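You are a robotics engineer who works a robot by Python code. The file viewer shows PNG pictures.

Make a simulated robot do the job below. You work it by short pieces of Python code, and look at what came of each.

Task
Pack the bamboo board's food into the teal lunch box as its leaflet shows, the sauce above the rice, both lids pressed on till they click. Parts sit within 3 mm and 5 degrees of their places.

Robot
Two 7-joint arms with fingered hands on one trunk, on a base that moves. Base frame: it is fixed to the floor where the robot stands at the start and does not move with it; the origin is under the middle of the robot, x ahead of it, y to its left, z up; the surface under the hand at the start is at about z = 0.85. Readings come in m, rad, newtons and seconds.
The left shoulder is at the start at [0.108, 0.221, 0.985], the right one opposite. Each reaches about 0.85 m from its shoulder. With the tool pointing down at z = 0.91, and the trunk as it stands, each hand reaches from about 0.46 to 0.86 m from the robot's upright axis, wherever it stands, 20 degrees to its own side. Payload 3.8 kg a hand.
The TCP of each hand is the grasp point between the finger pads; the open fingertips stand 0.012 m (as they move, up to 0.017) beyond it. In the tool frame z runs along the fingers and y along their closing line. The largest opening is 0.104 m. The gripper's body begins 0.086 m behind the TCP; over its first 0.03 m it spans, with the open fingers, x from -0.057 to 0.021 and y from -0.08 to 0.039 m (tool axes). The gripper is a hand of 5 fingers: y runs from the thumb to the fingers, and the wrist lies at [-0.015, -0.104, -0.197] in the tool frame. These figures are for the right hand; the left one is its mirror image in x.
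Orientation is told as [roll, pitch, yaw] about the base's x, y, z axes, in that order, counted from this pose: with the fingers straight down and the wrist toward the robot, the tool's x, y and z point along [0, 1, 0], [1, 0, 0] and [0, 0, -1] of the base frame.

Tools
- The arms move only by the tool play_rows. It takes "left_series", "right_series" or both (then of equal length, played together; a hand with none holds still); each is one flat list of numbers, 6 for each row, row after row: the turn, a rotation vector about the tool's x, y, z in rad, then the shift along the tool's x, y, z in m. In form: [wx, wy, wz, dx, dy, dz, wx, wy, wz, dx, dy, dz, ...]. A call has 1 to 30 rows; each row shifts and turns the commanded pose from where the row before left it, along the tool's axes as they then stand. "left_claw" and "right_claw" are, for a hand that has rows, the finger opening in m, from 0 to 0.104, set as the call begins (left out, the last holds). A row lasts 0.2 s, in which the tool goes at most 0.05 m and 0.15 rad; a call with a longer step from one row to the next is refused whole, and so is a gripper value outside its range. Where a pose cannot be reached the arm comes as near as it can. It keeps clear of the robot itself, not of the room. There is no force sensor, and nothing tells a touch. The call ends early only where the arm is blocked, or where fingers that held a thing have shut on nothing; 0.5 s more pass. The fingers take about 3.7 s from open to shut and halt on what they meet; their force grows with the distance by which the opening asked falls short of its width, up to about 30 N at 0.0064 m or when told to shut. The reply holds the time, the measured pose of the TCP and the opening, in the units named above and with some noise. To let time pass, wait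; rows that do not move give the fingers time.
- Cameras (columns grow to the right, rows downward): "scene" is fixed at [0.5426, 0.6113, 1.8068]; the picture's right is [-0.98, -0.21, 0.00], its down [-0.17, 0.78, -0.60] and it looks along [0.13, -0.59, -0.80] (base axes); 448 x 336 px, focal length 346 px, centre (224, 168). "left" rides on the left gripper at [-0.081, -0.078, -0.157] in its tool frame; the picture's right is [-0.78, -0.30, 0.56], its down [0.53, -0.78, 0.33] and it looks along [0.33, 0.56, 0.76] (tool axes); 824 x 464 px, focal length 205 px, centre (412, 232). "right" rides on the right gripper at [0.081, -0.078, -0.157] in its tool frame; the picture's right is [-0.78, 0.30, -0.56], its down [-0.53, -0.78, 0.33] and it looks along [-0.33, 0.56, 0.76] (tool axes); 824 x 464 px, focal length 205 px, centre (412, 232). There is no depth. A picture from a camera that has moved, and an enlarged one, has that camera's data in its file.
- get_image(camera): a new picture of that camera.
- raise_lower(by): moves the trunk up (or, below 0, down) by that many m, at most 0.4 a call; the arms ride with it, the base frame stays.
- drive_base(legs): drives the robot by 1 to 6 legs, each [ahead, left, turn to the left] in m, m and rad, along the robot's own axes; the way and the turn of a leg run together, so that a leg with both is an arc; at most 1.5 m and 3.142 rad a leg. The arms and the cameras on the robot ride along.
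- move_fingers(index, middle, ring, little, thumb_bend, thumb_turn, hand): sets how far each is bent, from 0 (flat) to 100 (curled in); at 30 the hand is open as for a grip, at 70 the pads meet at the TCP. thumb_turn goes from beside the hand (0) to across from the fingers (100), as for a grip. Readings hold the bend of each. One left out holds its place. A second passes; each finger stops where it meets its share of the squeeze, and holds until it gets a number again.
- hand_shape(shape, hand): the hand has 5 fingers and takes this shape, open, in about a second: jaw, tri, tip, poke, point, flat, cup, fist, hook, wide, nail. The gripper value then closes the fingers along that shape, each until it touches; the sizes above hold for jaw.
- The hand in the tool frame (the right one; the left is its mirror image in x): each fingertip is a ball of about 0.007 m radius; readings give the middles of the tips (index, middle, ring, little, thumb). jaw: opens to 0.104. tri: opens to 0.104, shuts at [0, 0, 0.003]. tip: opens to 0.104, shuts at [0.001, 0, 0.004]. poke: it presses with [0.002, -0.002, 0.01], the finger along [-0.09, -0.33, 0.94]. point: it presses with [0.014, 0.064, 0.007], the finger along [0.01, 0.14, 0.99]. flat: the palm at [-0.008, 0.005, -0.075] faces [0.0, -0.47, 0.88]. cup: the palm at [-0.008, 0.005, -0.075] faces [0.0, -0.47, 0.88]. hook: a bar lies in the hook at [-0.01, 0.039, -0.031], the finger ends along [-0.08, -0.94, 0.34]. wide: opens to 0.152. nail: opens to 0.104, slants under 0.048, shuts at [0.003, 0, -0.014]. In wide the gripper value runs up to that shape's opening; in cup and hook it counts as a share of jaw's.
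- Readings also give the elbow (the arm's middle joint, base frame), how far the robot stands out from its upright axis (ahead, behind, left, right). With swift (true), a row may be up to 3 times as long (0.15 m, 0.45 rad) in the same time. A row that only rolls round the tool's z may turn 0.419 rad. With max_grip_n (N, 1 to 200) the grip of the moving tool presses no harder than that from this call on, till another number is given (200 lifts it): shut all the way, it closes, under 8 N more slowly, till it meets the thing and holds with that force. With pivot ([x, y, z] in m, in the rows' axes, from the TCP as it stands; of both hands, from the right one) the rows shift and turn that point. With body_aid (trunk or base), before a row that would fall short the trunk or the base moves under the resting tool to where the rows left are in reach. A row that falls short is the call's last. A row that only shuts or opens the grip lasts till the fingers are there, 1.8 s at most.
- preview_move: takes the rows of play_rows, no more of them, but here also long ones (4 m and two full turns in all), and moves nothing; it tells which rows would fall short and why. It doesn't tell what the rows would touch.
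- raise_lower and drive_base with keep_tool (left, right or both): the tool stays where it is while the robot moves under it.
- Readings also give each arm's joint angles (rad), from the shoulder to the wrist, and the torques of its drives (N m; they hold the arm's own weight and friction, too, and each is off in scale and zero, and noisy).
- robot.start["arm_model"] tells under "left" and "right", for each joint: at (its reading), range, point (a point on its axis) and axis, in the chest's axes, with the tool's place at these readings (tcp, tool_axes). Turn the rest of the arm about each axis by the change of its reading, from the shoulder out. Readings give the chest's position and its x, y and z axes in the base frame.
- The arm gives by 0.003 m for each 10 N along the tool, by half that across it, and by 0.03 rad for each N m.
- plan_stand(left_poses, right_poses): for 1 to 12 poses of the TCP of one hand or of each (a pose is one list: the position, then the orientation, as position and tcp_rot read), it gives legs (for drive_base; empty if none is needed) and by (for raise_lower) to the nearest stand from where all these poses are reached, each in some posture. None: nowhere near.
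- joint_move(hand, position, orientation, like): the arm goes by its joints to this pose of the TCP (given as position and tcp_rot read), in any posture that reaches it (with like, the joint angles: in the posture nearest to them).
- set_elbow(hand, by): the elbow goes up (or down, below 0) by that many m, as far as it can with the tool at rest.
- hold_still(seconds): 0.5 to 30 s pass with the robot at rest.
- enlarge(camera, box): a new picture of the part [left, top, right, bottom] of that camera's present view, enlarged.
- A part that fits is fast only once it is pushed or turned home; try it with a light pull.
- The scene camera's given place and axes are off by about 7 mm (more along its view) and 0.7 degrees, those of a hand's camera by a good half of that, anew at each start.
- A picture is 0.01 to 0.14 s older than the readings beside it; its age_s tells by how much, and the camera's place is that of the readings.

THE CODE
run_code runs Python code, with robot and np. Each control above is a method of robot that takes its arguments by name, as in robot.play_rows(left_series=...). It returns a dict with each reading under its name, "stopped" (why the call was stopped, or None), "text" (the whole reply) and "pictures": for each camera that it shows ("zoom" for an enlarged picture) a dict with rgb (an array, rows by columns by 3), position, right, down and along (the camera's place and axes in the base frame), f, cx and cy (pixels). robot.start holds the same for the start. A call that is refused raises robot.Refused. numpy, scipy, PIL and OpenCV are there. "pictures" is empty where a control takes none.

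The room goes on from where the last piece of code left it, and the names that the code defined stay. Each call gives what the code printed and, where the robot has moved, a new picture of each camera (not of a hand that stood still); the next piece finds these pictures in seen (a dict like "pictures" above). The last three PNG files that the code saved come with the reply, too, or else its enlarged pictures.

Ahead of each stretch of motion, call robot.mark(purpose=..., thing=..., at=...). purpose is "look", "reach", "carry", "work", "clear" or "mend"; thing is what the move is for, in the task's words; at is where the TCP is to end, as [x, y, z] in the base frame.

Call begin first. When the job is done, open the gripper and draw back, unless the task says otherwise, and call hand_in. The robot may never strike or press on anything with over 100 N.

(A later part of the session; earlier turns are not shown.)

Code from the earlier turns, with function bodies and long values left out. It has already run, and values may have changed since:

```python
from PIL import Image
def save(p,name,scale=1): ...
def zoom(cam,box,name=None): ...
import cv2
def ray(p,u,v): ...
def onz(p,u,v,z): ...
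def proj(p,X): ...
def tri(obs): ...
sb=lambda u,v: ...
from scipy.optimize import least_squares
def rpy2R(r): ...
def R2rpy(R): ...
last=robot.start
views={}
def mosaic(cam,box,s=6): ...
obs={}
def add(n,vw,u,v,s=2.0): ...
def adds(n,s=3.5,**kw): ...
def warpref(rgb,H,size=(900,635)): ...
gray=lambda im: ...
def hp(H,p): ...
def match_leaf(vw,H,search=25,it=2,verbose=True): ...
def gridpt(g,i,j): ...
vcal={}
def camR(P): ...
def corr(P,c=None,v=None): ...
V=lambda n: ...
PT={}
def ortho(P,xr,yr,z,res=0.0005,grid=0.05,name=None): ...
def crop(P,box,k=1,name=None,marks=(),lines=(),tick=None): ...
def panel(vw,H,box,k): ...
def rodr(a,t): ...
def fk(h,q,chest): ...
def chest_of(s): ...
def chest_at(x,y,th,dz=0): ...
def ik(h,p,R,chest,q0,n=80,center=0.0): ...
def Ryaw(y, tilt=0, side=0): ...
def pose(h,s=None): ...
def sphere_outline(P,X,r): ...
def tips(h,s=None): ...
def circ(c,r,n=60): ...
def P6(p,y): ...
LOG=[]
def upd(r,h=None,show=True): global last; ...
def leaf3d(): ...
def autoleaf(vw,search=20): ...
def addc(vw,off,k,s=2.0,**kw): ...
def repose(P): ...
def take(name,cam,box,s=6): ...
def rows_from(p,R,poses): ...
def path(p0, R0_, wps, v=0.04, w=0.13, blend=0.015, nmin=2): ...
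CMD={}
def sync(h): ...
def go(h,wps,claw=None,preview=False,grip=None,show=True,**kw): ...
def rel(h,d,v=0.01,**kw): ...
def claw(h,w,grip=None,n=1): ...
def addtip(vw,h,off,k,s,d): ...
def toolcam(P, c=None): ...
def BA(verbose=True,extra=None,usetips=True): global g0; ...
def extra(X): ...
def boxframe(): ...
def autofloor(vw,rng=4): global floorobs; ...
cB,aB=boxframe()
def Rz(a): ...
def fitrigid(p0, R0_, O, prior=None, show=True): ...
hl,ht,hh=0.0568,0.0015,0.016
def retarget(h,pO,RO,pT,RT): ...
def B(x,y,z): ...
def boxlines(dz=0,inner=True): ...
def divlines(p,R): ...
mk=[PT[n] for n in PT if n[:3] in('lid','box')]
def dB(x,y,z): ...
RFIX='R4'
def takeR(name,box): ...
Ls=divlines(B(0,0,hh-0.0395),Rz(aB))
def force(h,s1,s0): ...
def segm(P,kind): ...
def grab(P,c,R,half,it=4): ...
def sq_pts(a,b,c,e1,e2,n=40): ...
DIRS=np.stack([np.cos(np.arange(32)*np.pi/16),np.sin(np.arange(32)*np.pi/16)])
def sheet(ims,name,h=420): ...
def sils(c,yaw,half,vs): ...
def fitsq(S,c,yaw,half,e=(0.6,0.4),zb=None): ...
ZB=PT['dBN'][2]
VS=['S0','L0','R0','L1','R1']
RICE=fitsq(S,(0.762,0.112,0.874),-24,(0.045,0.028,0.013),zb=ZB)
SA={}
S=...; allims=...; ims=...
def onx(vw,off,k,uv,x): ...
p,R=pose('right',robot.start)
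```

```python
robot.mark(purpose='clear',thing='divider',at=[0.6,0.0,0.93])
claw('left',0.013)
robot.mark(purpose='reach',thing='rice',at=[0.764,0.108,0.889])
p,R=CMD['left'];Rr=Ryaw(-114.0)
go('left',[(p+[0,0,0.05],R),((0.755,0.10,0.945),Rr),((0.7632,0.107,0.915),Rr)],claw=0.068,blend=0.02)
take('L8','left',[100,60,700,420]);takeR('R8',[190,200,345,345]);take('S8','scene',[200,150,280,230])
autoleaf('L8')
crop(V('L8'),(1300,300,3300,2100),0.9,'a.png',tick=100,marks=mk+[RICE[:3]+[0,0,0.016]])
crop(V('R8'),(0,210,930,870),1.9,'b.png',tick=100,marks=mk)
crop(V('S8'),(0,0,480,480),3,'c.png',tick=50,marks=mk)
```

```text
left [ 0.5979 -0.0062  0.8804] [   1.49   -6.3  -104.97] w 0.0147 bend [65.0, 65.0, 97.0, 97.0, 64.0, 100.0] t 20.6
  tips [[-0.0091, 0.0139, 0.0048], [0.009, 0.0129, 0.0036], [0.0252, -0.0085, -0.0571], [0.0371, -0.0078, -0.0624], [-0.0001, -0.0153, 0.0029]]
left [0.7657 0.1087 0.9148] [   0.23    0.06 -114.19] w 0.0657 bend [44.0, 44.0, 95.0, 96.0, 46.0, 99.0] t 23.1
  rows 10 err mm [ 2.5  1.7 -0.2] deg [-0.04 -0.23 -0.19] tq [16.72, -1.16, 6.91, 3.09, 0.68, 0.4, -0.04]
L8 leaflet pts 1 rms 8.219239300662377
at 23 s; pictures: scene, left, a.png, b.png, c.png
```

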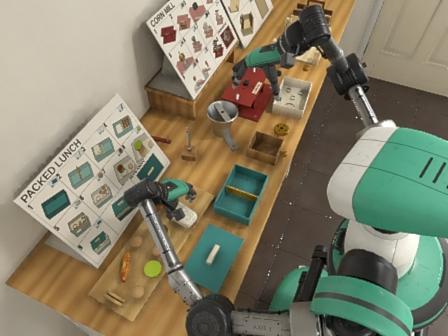

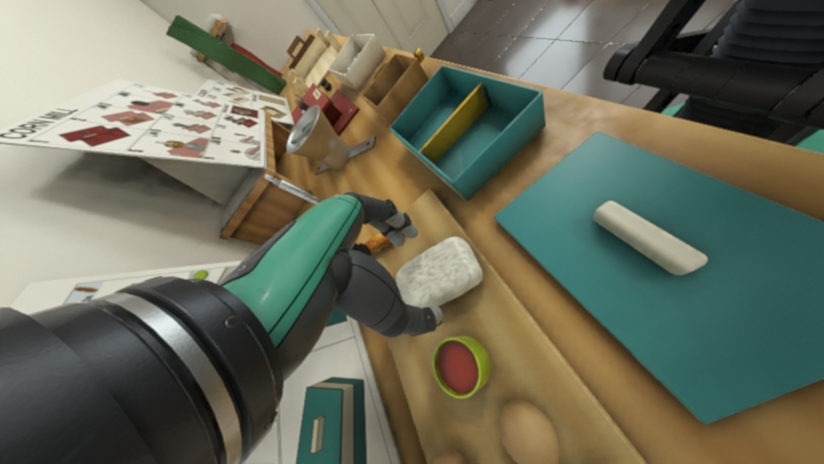

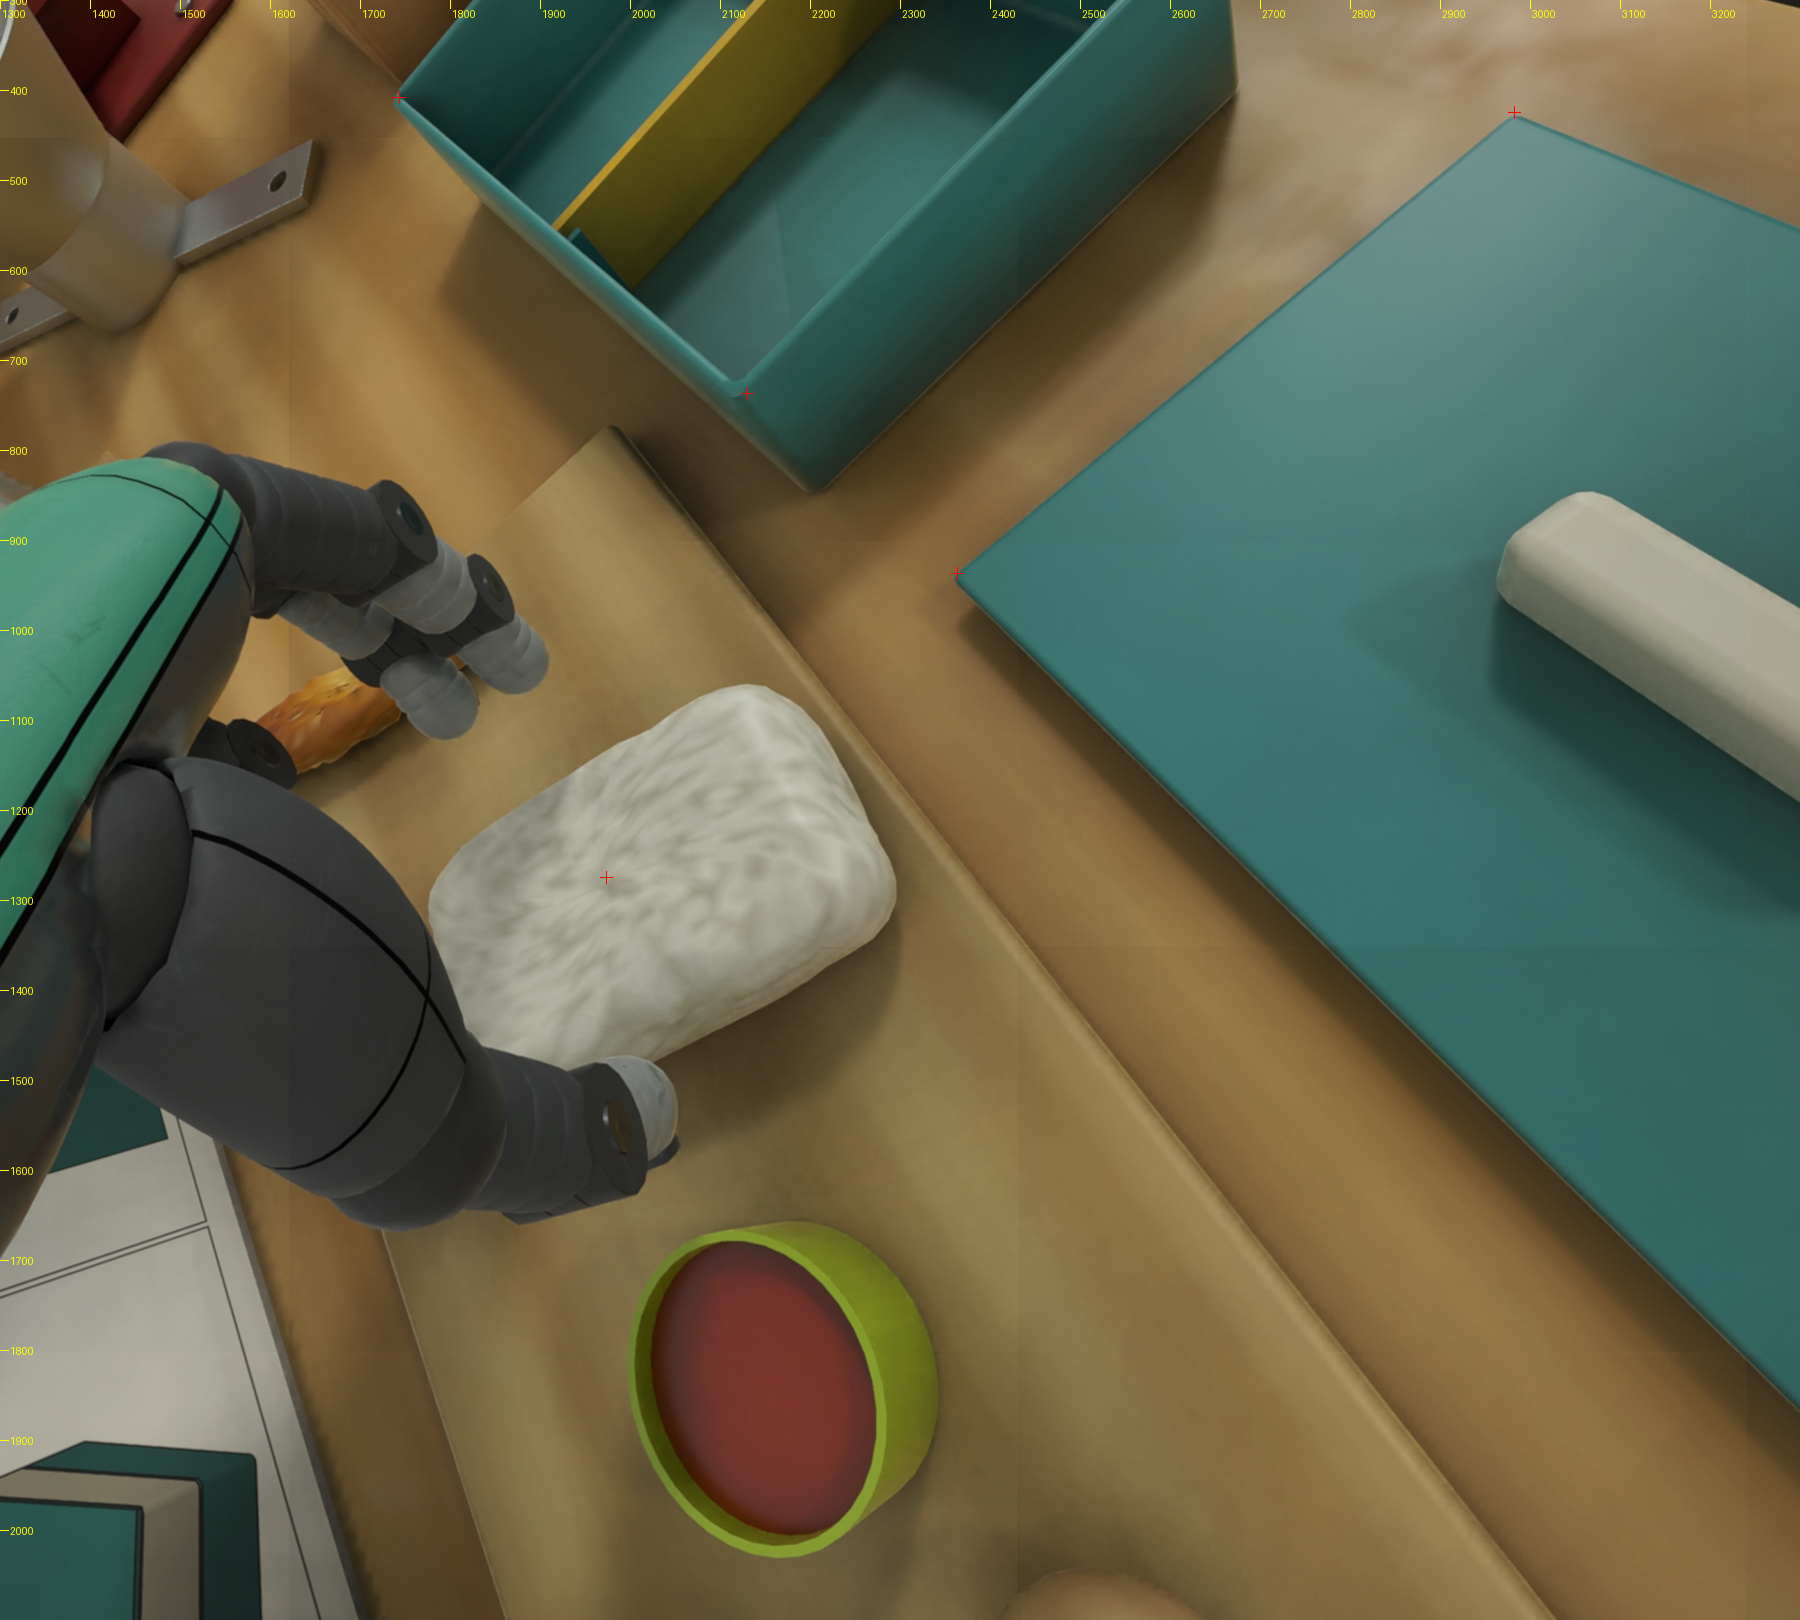

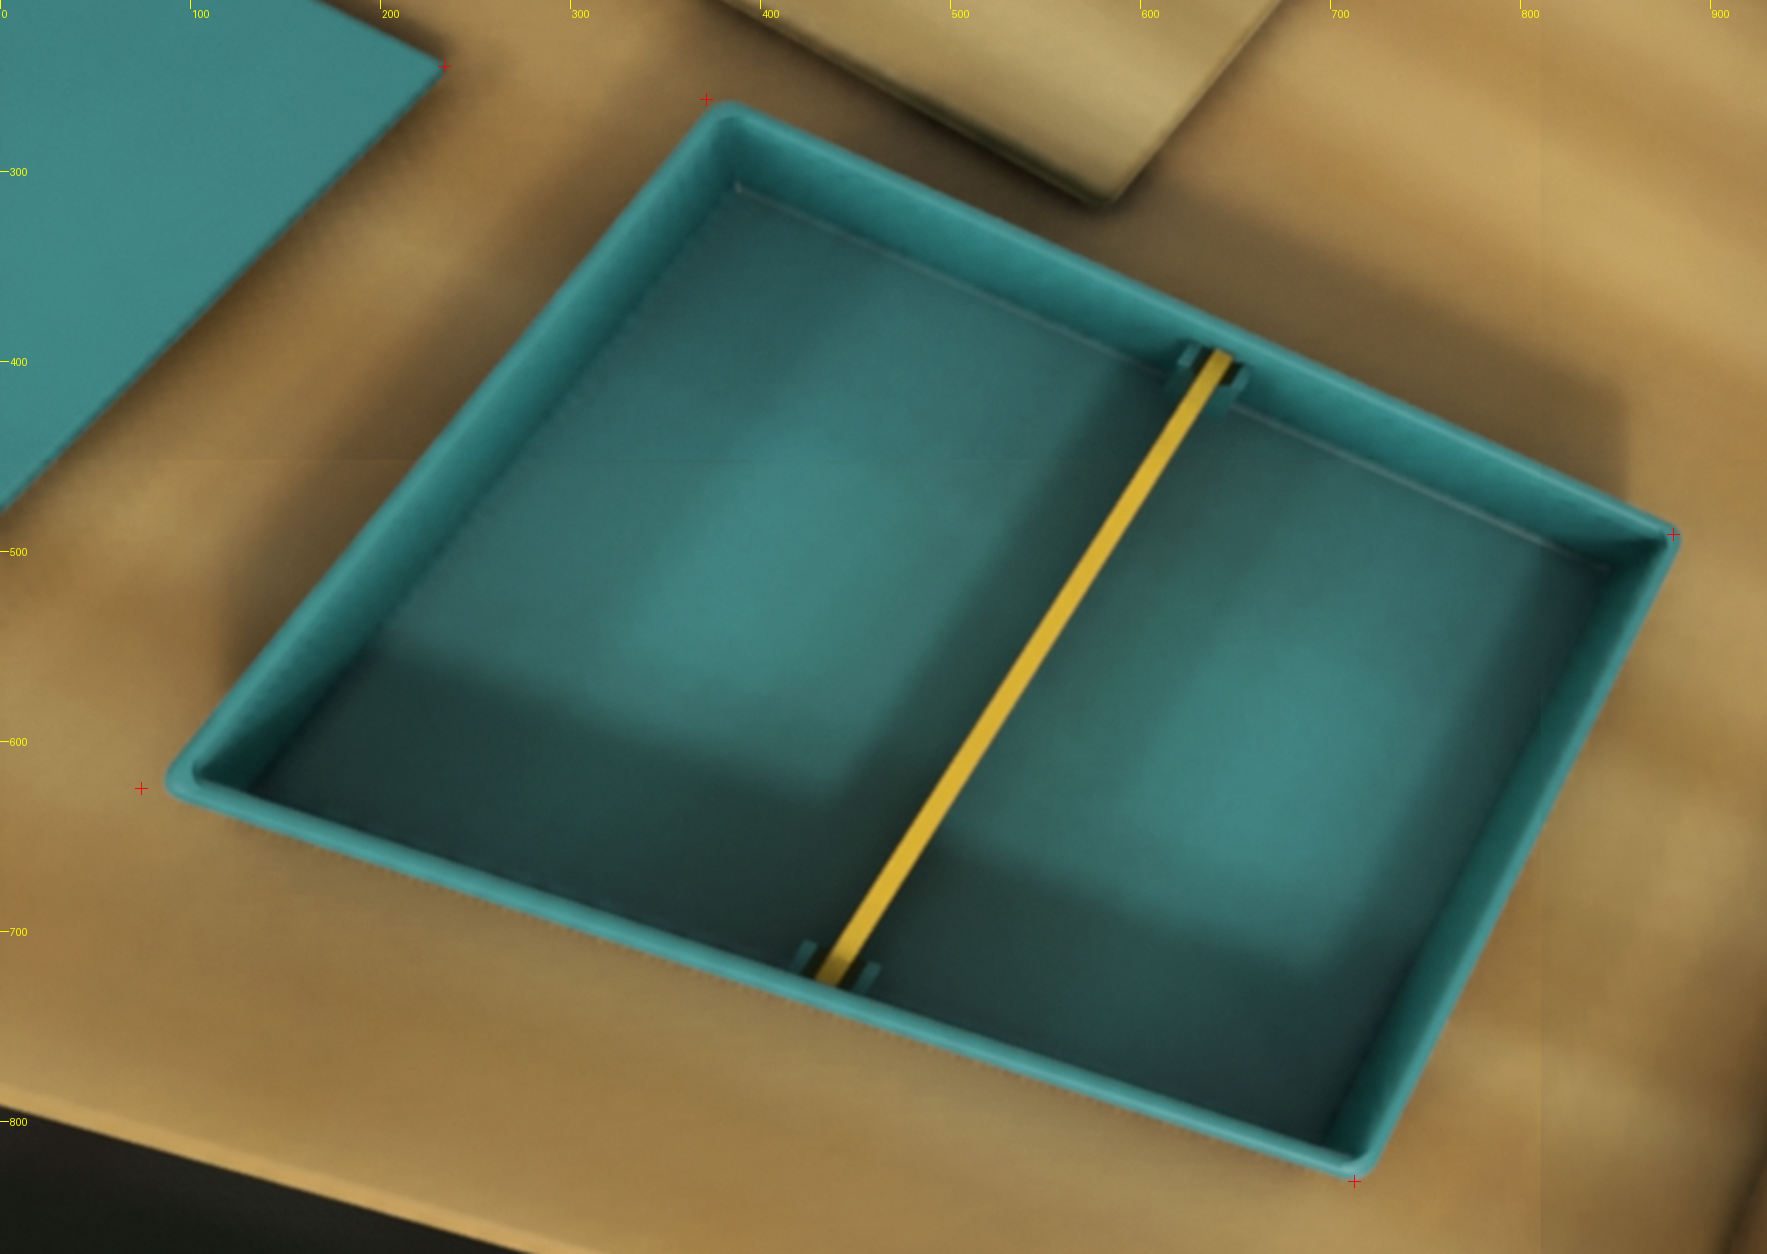

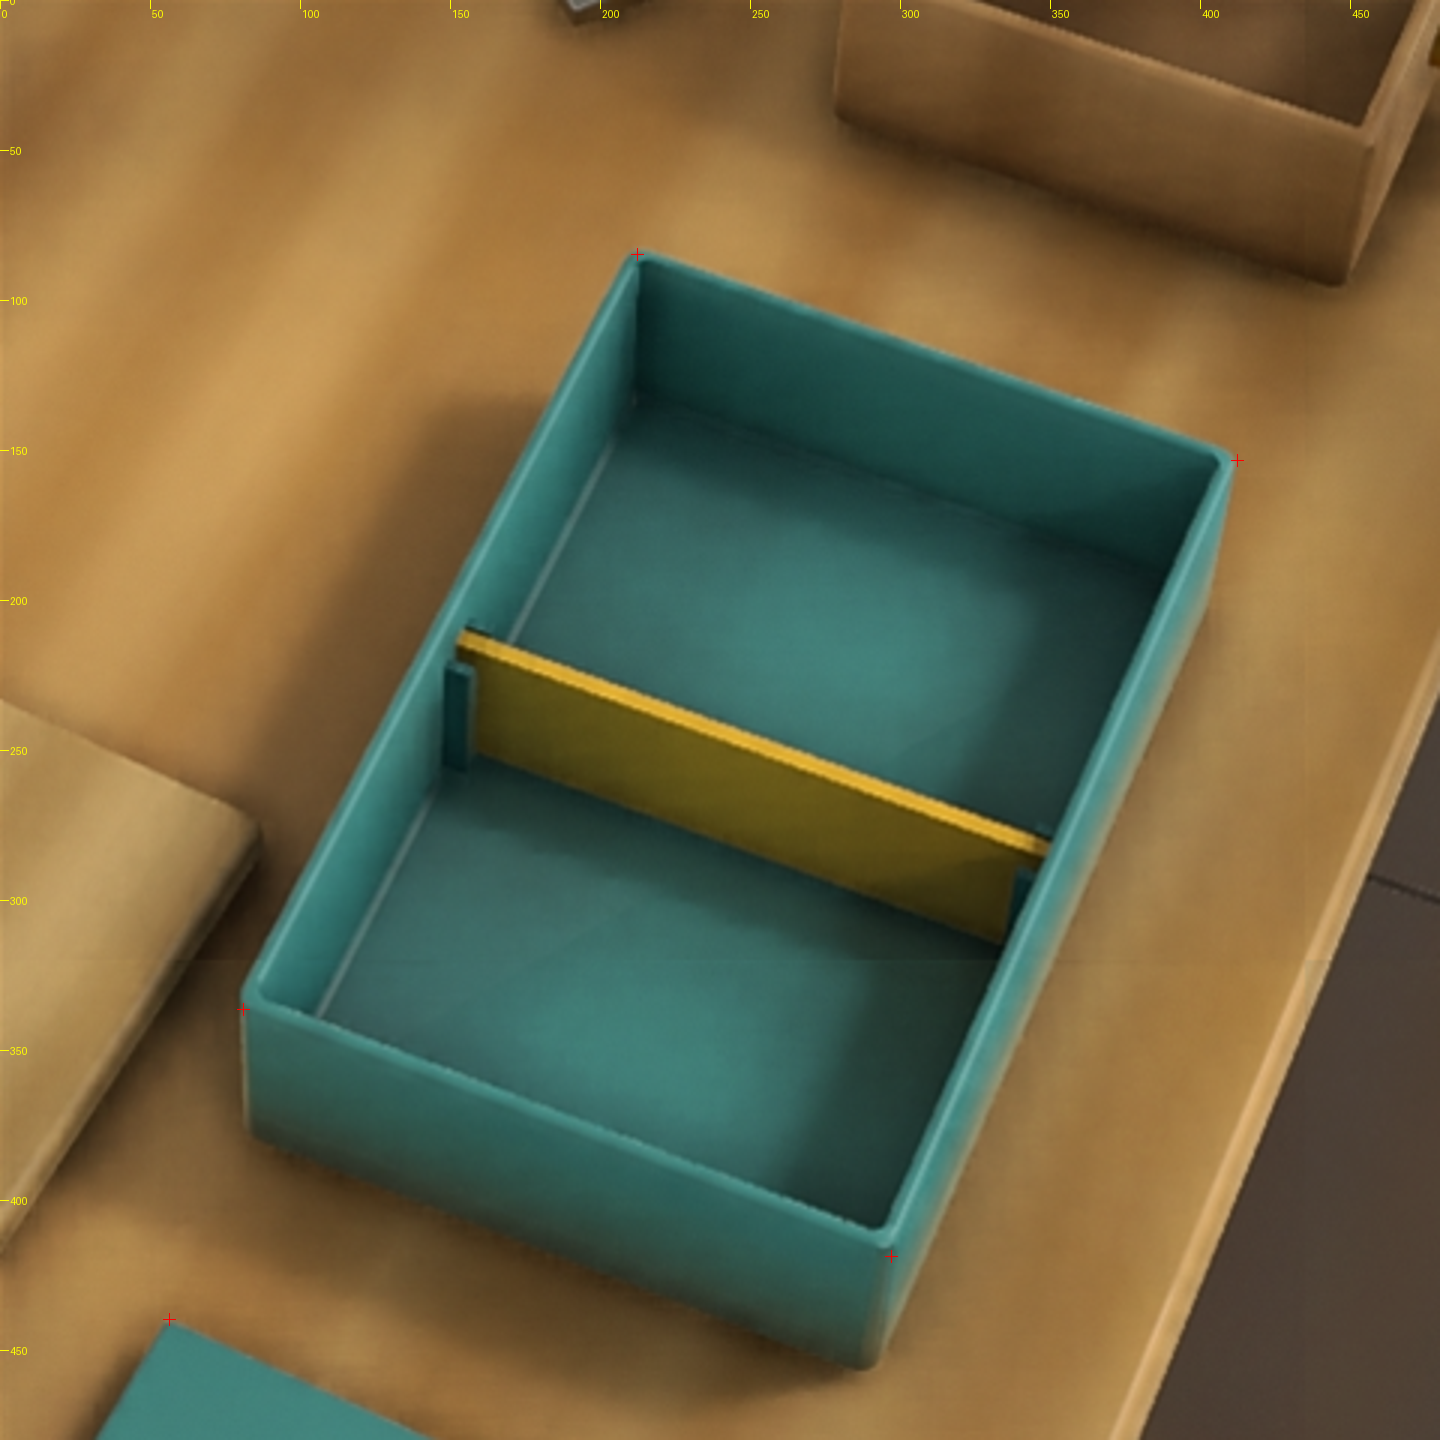

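```python
for n in list(obs):
    if n.startswith('lf'): obs[n].pop('L8',None)
from scipy.ndimage import map_coordinates
def rrect(a,b,r,n=4):
    out=[]
    for k,(sx,sy) in enumerate(((1,1),(-1,1),(-1,-1),(1,-1))):
        t=(k+np.linspace(0,1,n))*np.pi/2;out.append(np.c_[sx*(a-r)+r*np.cos(t),sy*(b-r)+r*np.sin(t)])
    return np.vstack(out)
def boxpts(a=0.06,b=0.09,z0=-0.042,z1=0.0,r=0.003,e=0.0008):
    return np.vstack([np.c_[rrect(a-d,b-d,r-d),np.full(16,z)] for d,z in((e,z0),(0,z0+e),(0,z1-e),(e,z1))])
def chan(P,kind):
    key='_c'+kind
    if key not in views[P['name']]:
        im=cv2.GaussianBlur(P['rgb'].astype(np.float32),(0,0),1.0);r,g,b=im.transpose(2,0,1);s=r+g+b+20
        views[P['name']][key]={'teal':(b-r)/s,'cream':(b-r)/s+0.165,'green':(g-r)/s+0.0}[kind]
    return views[P['name']][key]
def edgeobs(P,M,p,R,kind='teal',rng=25,thr=0.06,step=15,tout=None):
    # M model points; returns (model point, image point, normal)
    q=proj(P,M@R.T+p);hull=cv2.convexHull(q.astype(np.float32),returnPoints=False)[:,0];C=chan(P,kind);cen=q.mean(0);out=[]
    tout=-thr if tout is None else tout
    for i,j in zip(hull,np.roll(hull,-1)):
        L=np.linalg.norm(q[j]-q[i])
        if L<30: continue
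        d=(q[j]-q[i])/L;n=np.array([d[1],-d[0]]);n*=np.sign(n@(q[i]-cen))
        for t in np.linspace(0.06,0.94,min(40,max(2,int(L/step)))):
            m=M[i]+t*(M[j]-M[i]);u=proj(P,R@m+p);s=np.arange(-rng-8,rng+9);U=u+s[:,None]*n-0.5
            if U.min()<4 or U[:,0].max()>C.shape[1]-5 or U[:,1].max()>C.shape[0]-5: continue
            pr=map_coordinates(C,[U[:,1],U[:,0]],order=1);ks=[k for k in range(8,len(s)-9) if pr[k]>0>=pr[k+1] and pr[k-6:k-2].max()>thr and pr[k+4:k+8].max()<tout]
            if len(ks)!=1: continue
            k=ks[0];out.append((m,u+(s[k]+pr[k]/(pr[k]-pr[k+1]))*n,n))
    return [np.array(z) for z in zip(*out)] if out else None
def fitbox(vs,size=False,show=True):
    global cB,aB
    for it in range(2):
        E=[(V(v),edgeobs(V(v),boxpts(),cB,Rz(aB))) for v in vs];E=[e for e in E if e[1] is not None]
        def res(x):
            sc_=np.array([1+x[3]/.06,1+x[4]/.09,1])
            return np.concatenate([((proj(P,(m*sc_)@Rz(aB+x[2]*500).T+cB+[x[0],x[1],0])-u)*n).sum(1) for P,(m,u,n) in E]+[x[3:]/(0.01 if size else 1e-6)])
        s=least_squares(res,np.zeros(5),x_scale=0.001,loss='cauchy',f_scale=1.0);cB=cB+[s.x[0],s.x[1],0];aB+=s.x[2]*500
    if show: print('box',cB,round(aB,2),'dsize',s.x[3:]*2,'n',len(s.fun),'mad',np.median(np.abs(s.fun)).round(2))
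fitbox(['R1','S1','L0','L1','R0'],True);fitbox(['R8'],True);fitbox(['S8'],True);fitbox(['R8','S8'])
off=np.array([0.0015,0.0015,0])
go('left',[(np.array([0.7642,0.1082,0.8885])-off,Rr)],v=0.012)
claw('left',0.0,grip=9)
take('L9','left',[340,170,560,380]);crop(V('L9'),(0,0,1320,1260),1.1,'a.png',tick=100,marks=[RICE[:3]+[0,0,0.016]])
```

```text
box [ 0.5961 -0.0045  0.8955] -11.82 dsize [0.0004 0.0005] n 448 mad 0.41
box [ 0.5968 -0.0061  0.8955] -11.9 dsize [0.0006 0.0006] n 130 mad 0.09
box [ 0.5974 -0.0068  0.8955] -11.96 dsize [-0.0013 -0.0014] n 55 mad 0.13
box [ 0.5967 -0.0059  0.8955] -11.88 dsize [0. 0.] n 182 mad 0.64
left [0.7658 0.1079 0.8908] [   0.23    0.06 -114.19] w 0.0657 bend [44.0, 44.0, 95.0, 96.0, 46.0, 99.0] t 24.1
  rows 3 err mm [3.1 1.2 2.3] deg [-0.04 -0.23 -0.19] tq [15.97, -0.44, 6.89, 3.42, 0.71, 0.43, -0.12]
left [0.7658 0.1077 0.8918] [   0.29    0.06 -114.13] w 0.044 bend [53.0, 53.0, 97.0, 98.0, 53.0, 100.0] t 25.6
  tips [[-0.0095, 0.0289, 0.0035], [0.0085, 0.029, 0.004], [0.0254, -0.0069, -0.0581], [0.0361, -0.0076, -0.064], [-0.0006, -0.0307, 0.0031]]
at 26 s; pictures: scene, left, a.png
```

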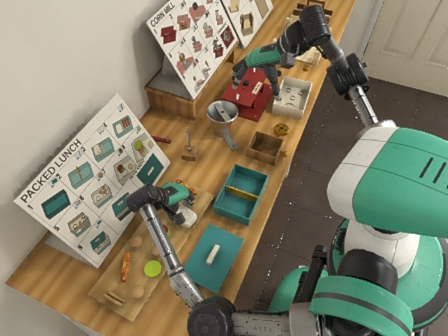

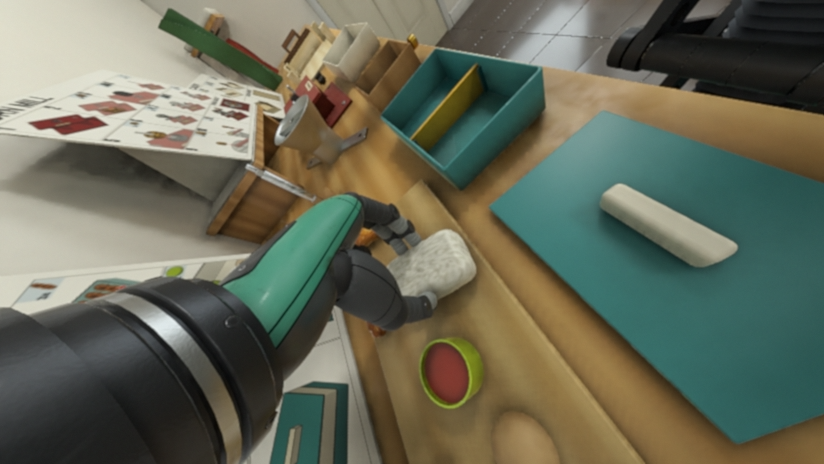

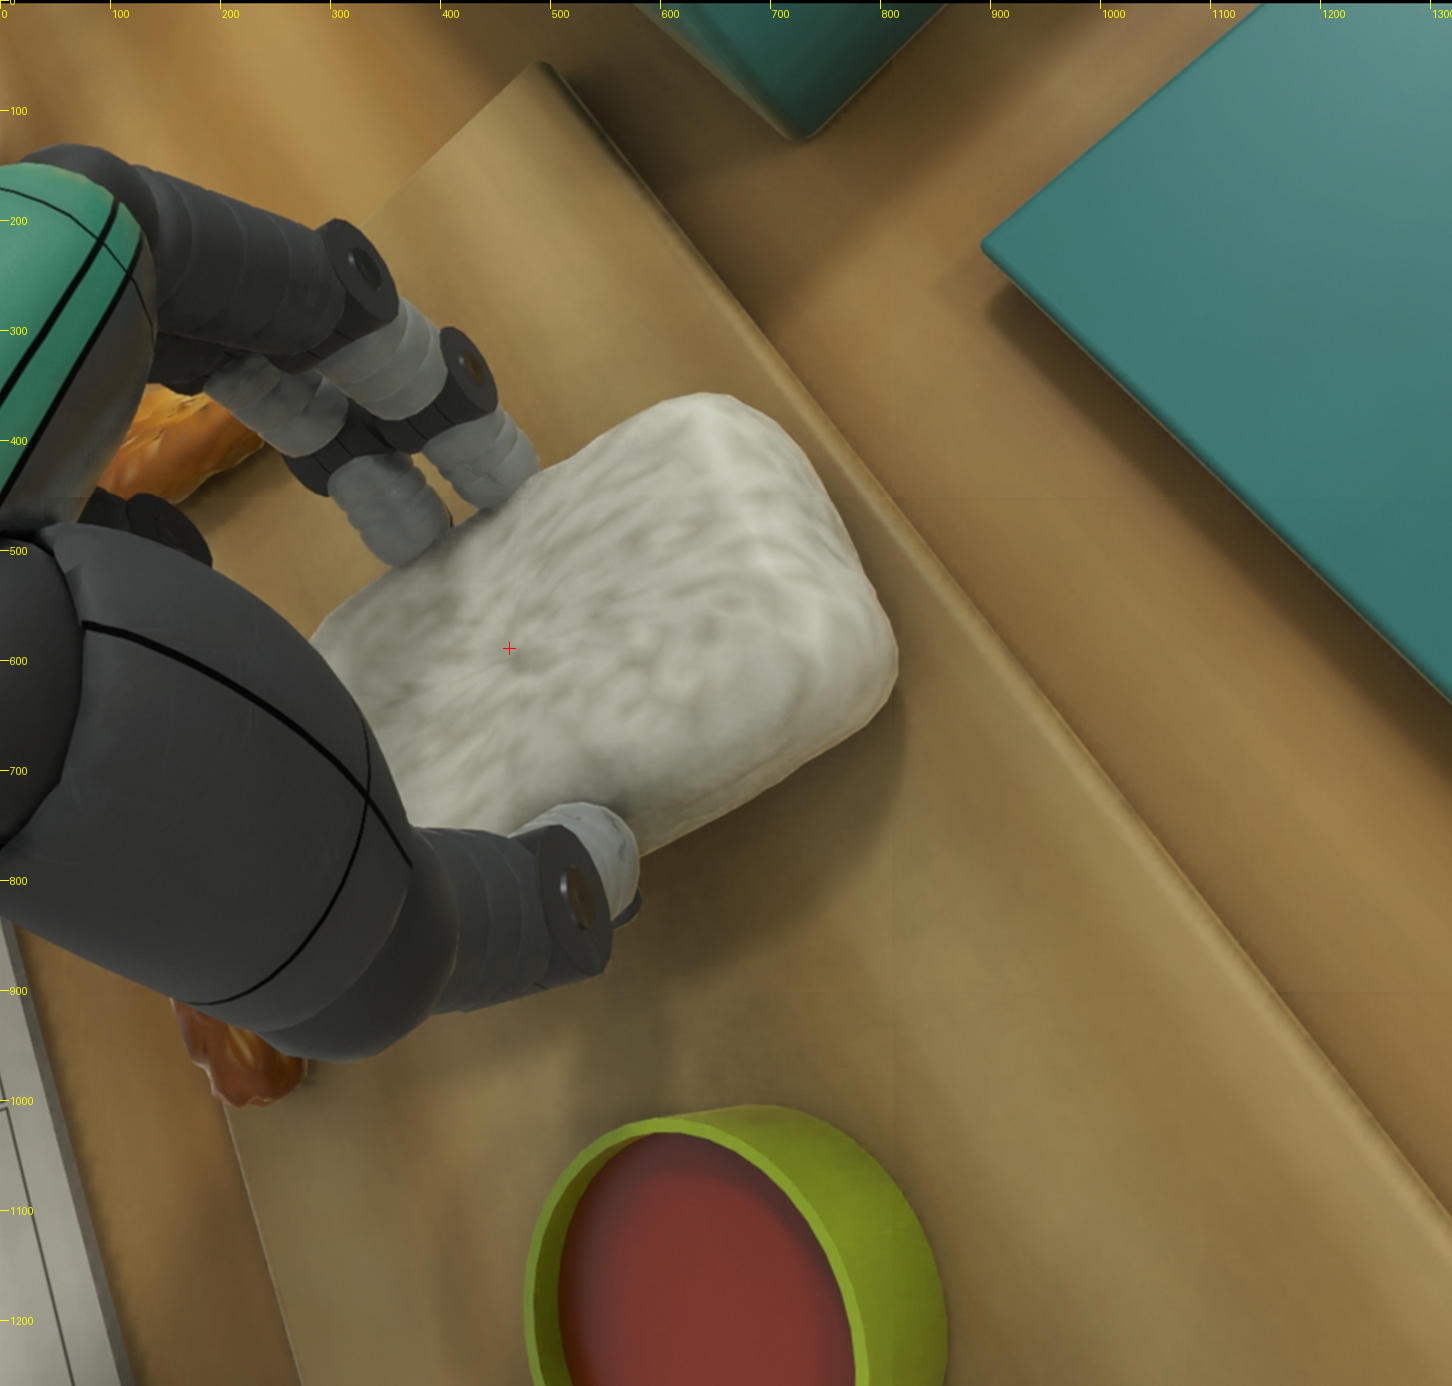

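```python
print(force('left',LOG[-1],LOG[-2]))
robot.mark(purpose='carry',thing='rice',at=list(B(0,0.045,-0.005)))
rel('left',(0,0,0.012),v=0.005);print(last['left_fingertips'],force('left',LOG[-1],LOG[-3]))
take('L10','left',[340,170,560,380]);crop(V('L10'),(0,0,1320,1260),1.1,'a.png',tick=100,marks=[RICE[:3]+[0,0,0.028]])
```

```text
[ 0.1854 -0.501   0.1653]
left [0.7657 0.1075 0.9005] [   0.23    0.06 -114.19] w 0.0329 bend [60.0, 59.0, 99.0, 100.0, 58.0, 100.0] t 26.7
  rows 3 err mm [3.  0.8 0. ] deg [-0.04 -0.23 -0.19] tq [16.45, -0.42, 7.03, 3.26, 0.62, 0.24, -0.08]
[[-0.0077, 0.0203, 0.003], [0.0092, 0.0222, 0.0031], [0.0247, -0.0062, -0.0618], [0.0358, -0.0068, -0.067], [-0.0011, -0.0194, 0.0025]] [ 0.0688 -1.0543 -0.5853]
at 27 s; pictures: scene, left, a.png
```

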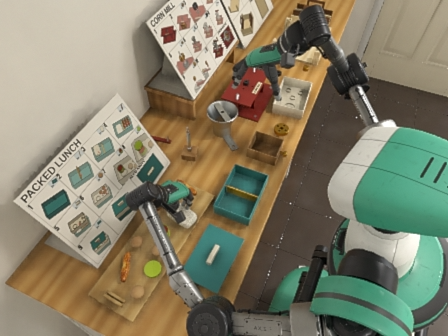

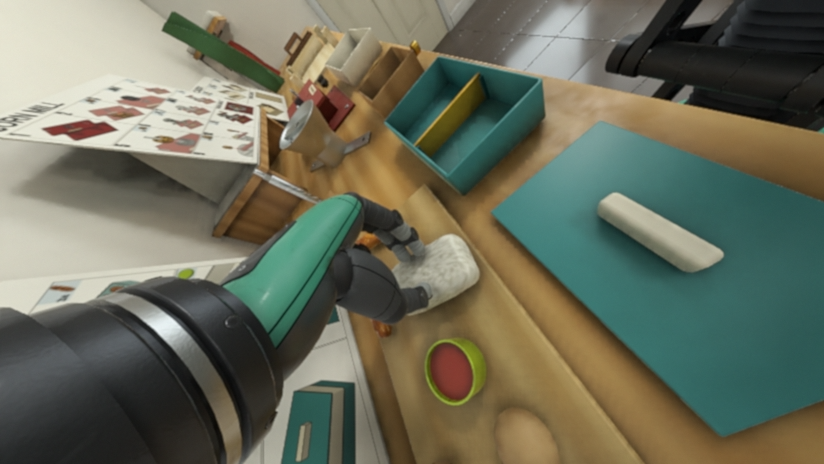

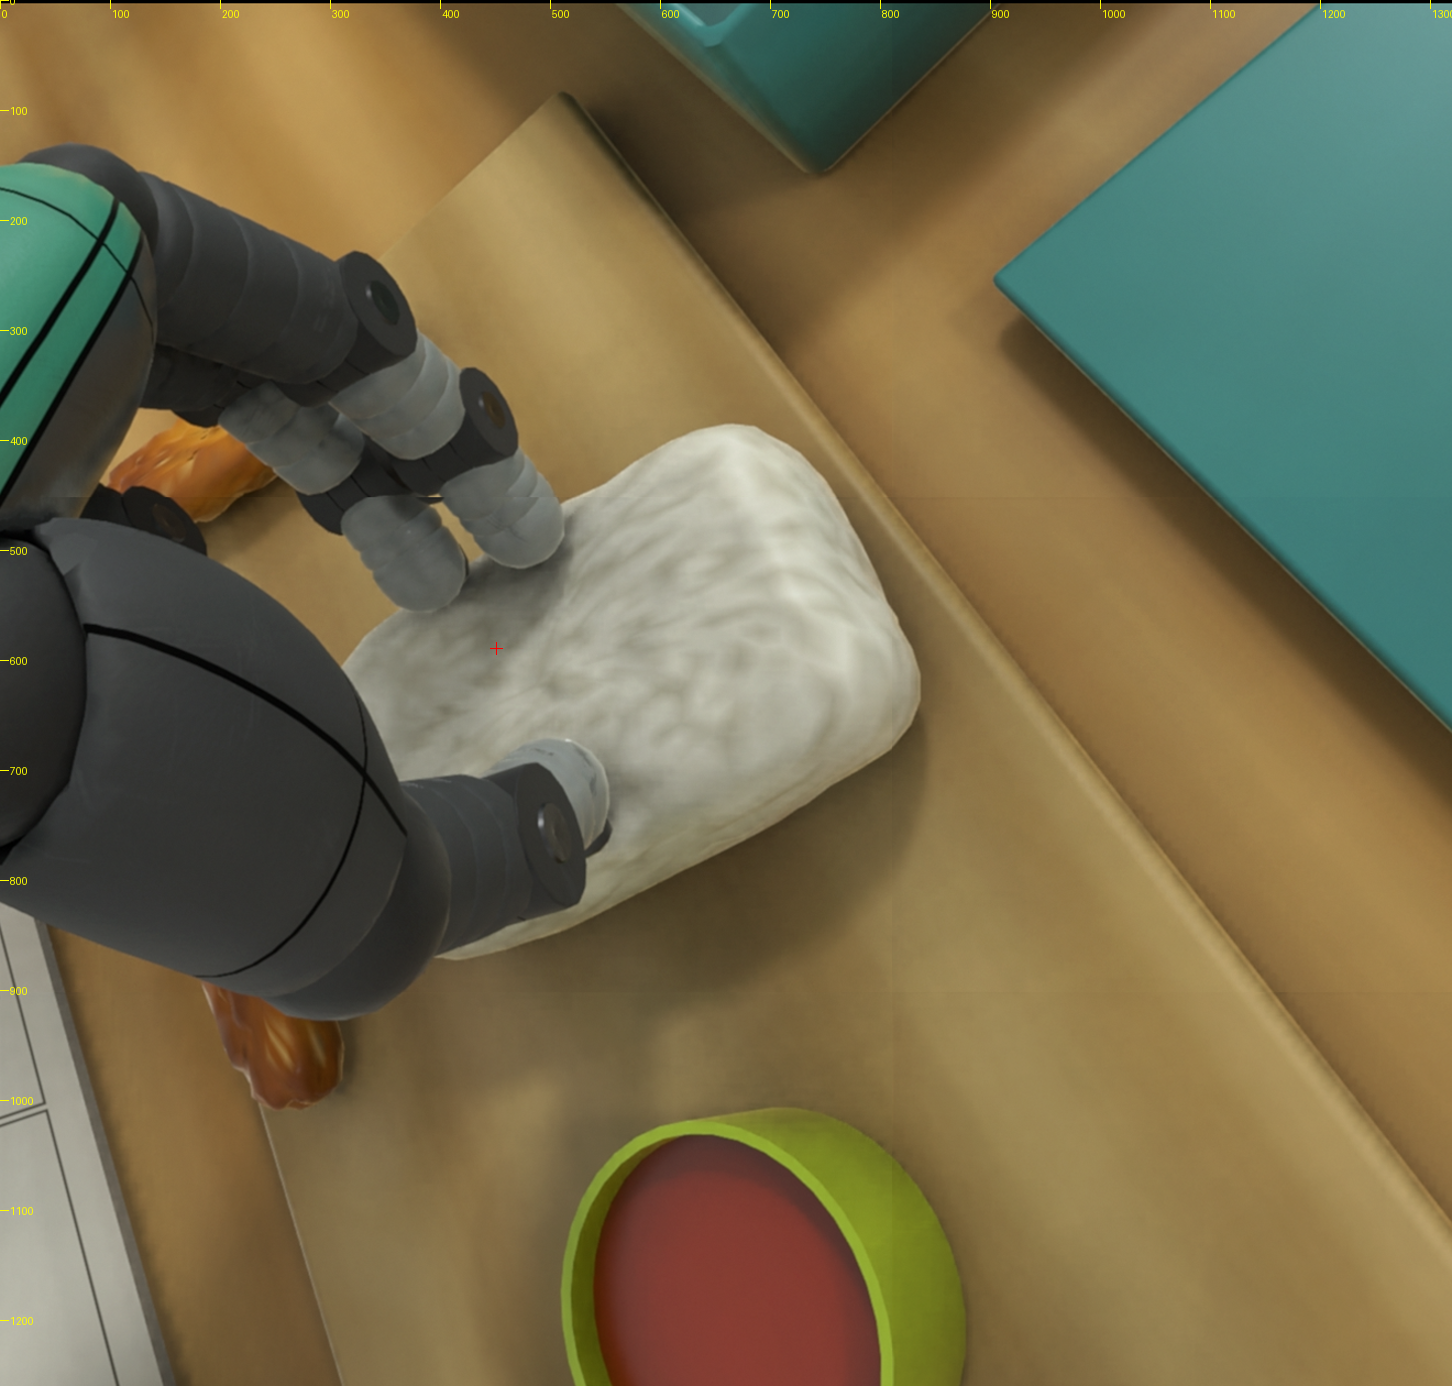

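```python
robot.mark(purpose='mend',thing='rice',at=[0.764,0.108,0.880])
Rr=Ryaw(-53.0);p,R=CMD['left']
go('left',[(p+[0,0,0.012],R),(p+[0,0,0.014],Rr)],claw=0.10,blend=0.01)
r=upd(robot.hand_shape(shape='tip',hand='left'),'left');print(r['left_fingertips'])
take('L11','left',[150,40,760,440]);takeR('R11',[190,150,345,345]);take('S11','scene',[140,165,215,250])
autoleaf('L11')
def hull_lines(P,X):
    q=proj(P,X);h=cv2.convexHull(q.astype(np.float32),returnPoints=False)[:,0];return X[np.r_[h,h[0]]]
def sqworld(x): return sq_pts(*x[4:9])@Rz(x[3]).T+x[:3]
def around(P,X,m=60):
    q=proj(P,np.array(X));return (*(q.min(0)-m),*(q.max(0)+m))
def show(vw,X,name,m=80,W=1300,marks=(),lines=()):
    P=V(vw);bx=[int(v) for v in around(P,X,m)];k=round(W/max(bx[2]-bx[0],bx[3]-bx[1]),1);print(vw,name,'off',bx[:2],'k',k)
    crop(P,bx,k,name,tick=100,marks=marks,lines=lines);return (vw,tuple(bx[:2]),k)
X=sqworld(RICE)
for vw,nm in(('L11','a.png'),('R11','b.png'),('S11','c.png')): show(vw,X,nm,m=250 if vw[0]=='L' else 80,lines=[hull_lines(V(vw),X)],W=1100)
```

```text
left [0.7639 0.1063 0.9142] [  0.34  -0.34 -53.  ] w 0.0966 bend [31.0, 32.0, 95.0, 96.0, 34.0, 98.0] t 29.7
  rows 12 err mm [ 1.2 -0.4 -0.3] deg [-0.07 -0.48  0.  ] tq [14.95, -0.61, 8.11, 2.77, -0.17, 0.64, -0.04]
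left [0.7639 0.1061 0.9146] [  0.29  -0.46 -53.11] w 0.0991 bend [30.0, 92.0, 95.0, 96.0, 33.0, 98.0] t 30.6
[[-0.0011, 0.0588, 0.0017], [0.0089, -0.003, -0.0461], [0.0249, -0.0065, -0.0548], [0.0355, -0.0075, -0.0618], [-0.0002, -0.0587, 0.0023]]
L11 leaflet pts 6 rms 0.23136696829813871
L11 a.png off [1231, 954] k 1.1
R11 b.png off [108, 113] k 2.2
S11 c.png off [79, 137] k 3.2
at 31 s; pictures: scene, left, a.png, b.png, c.png
```

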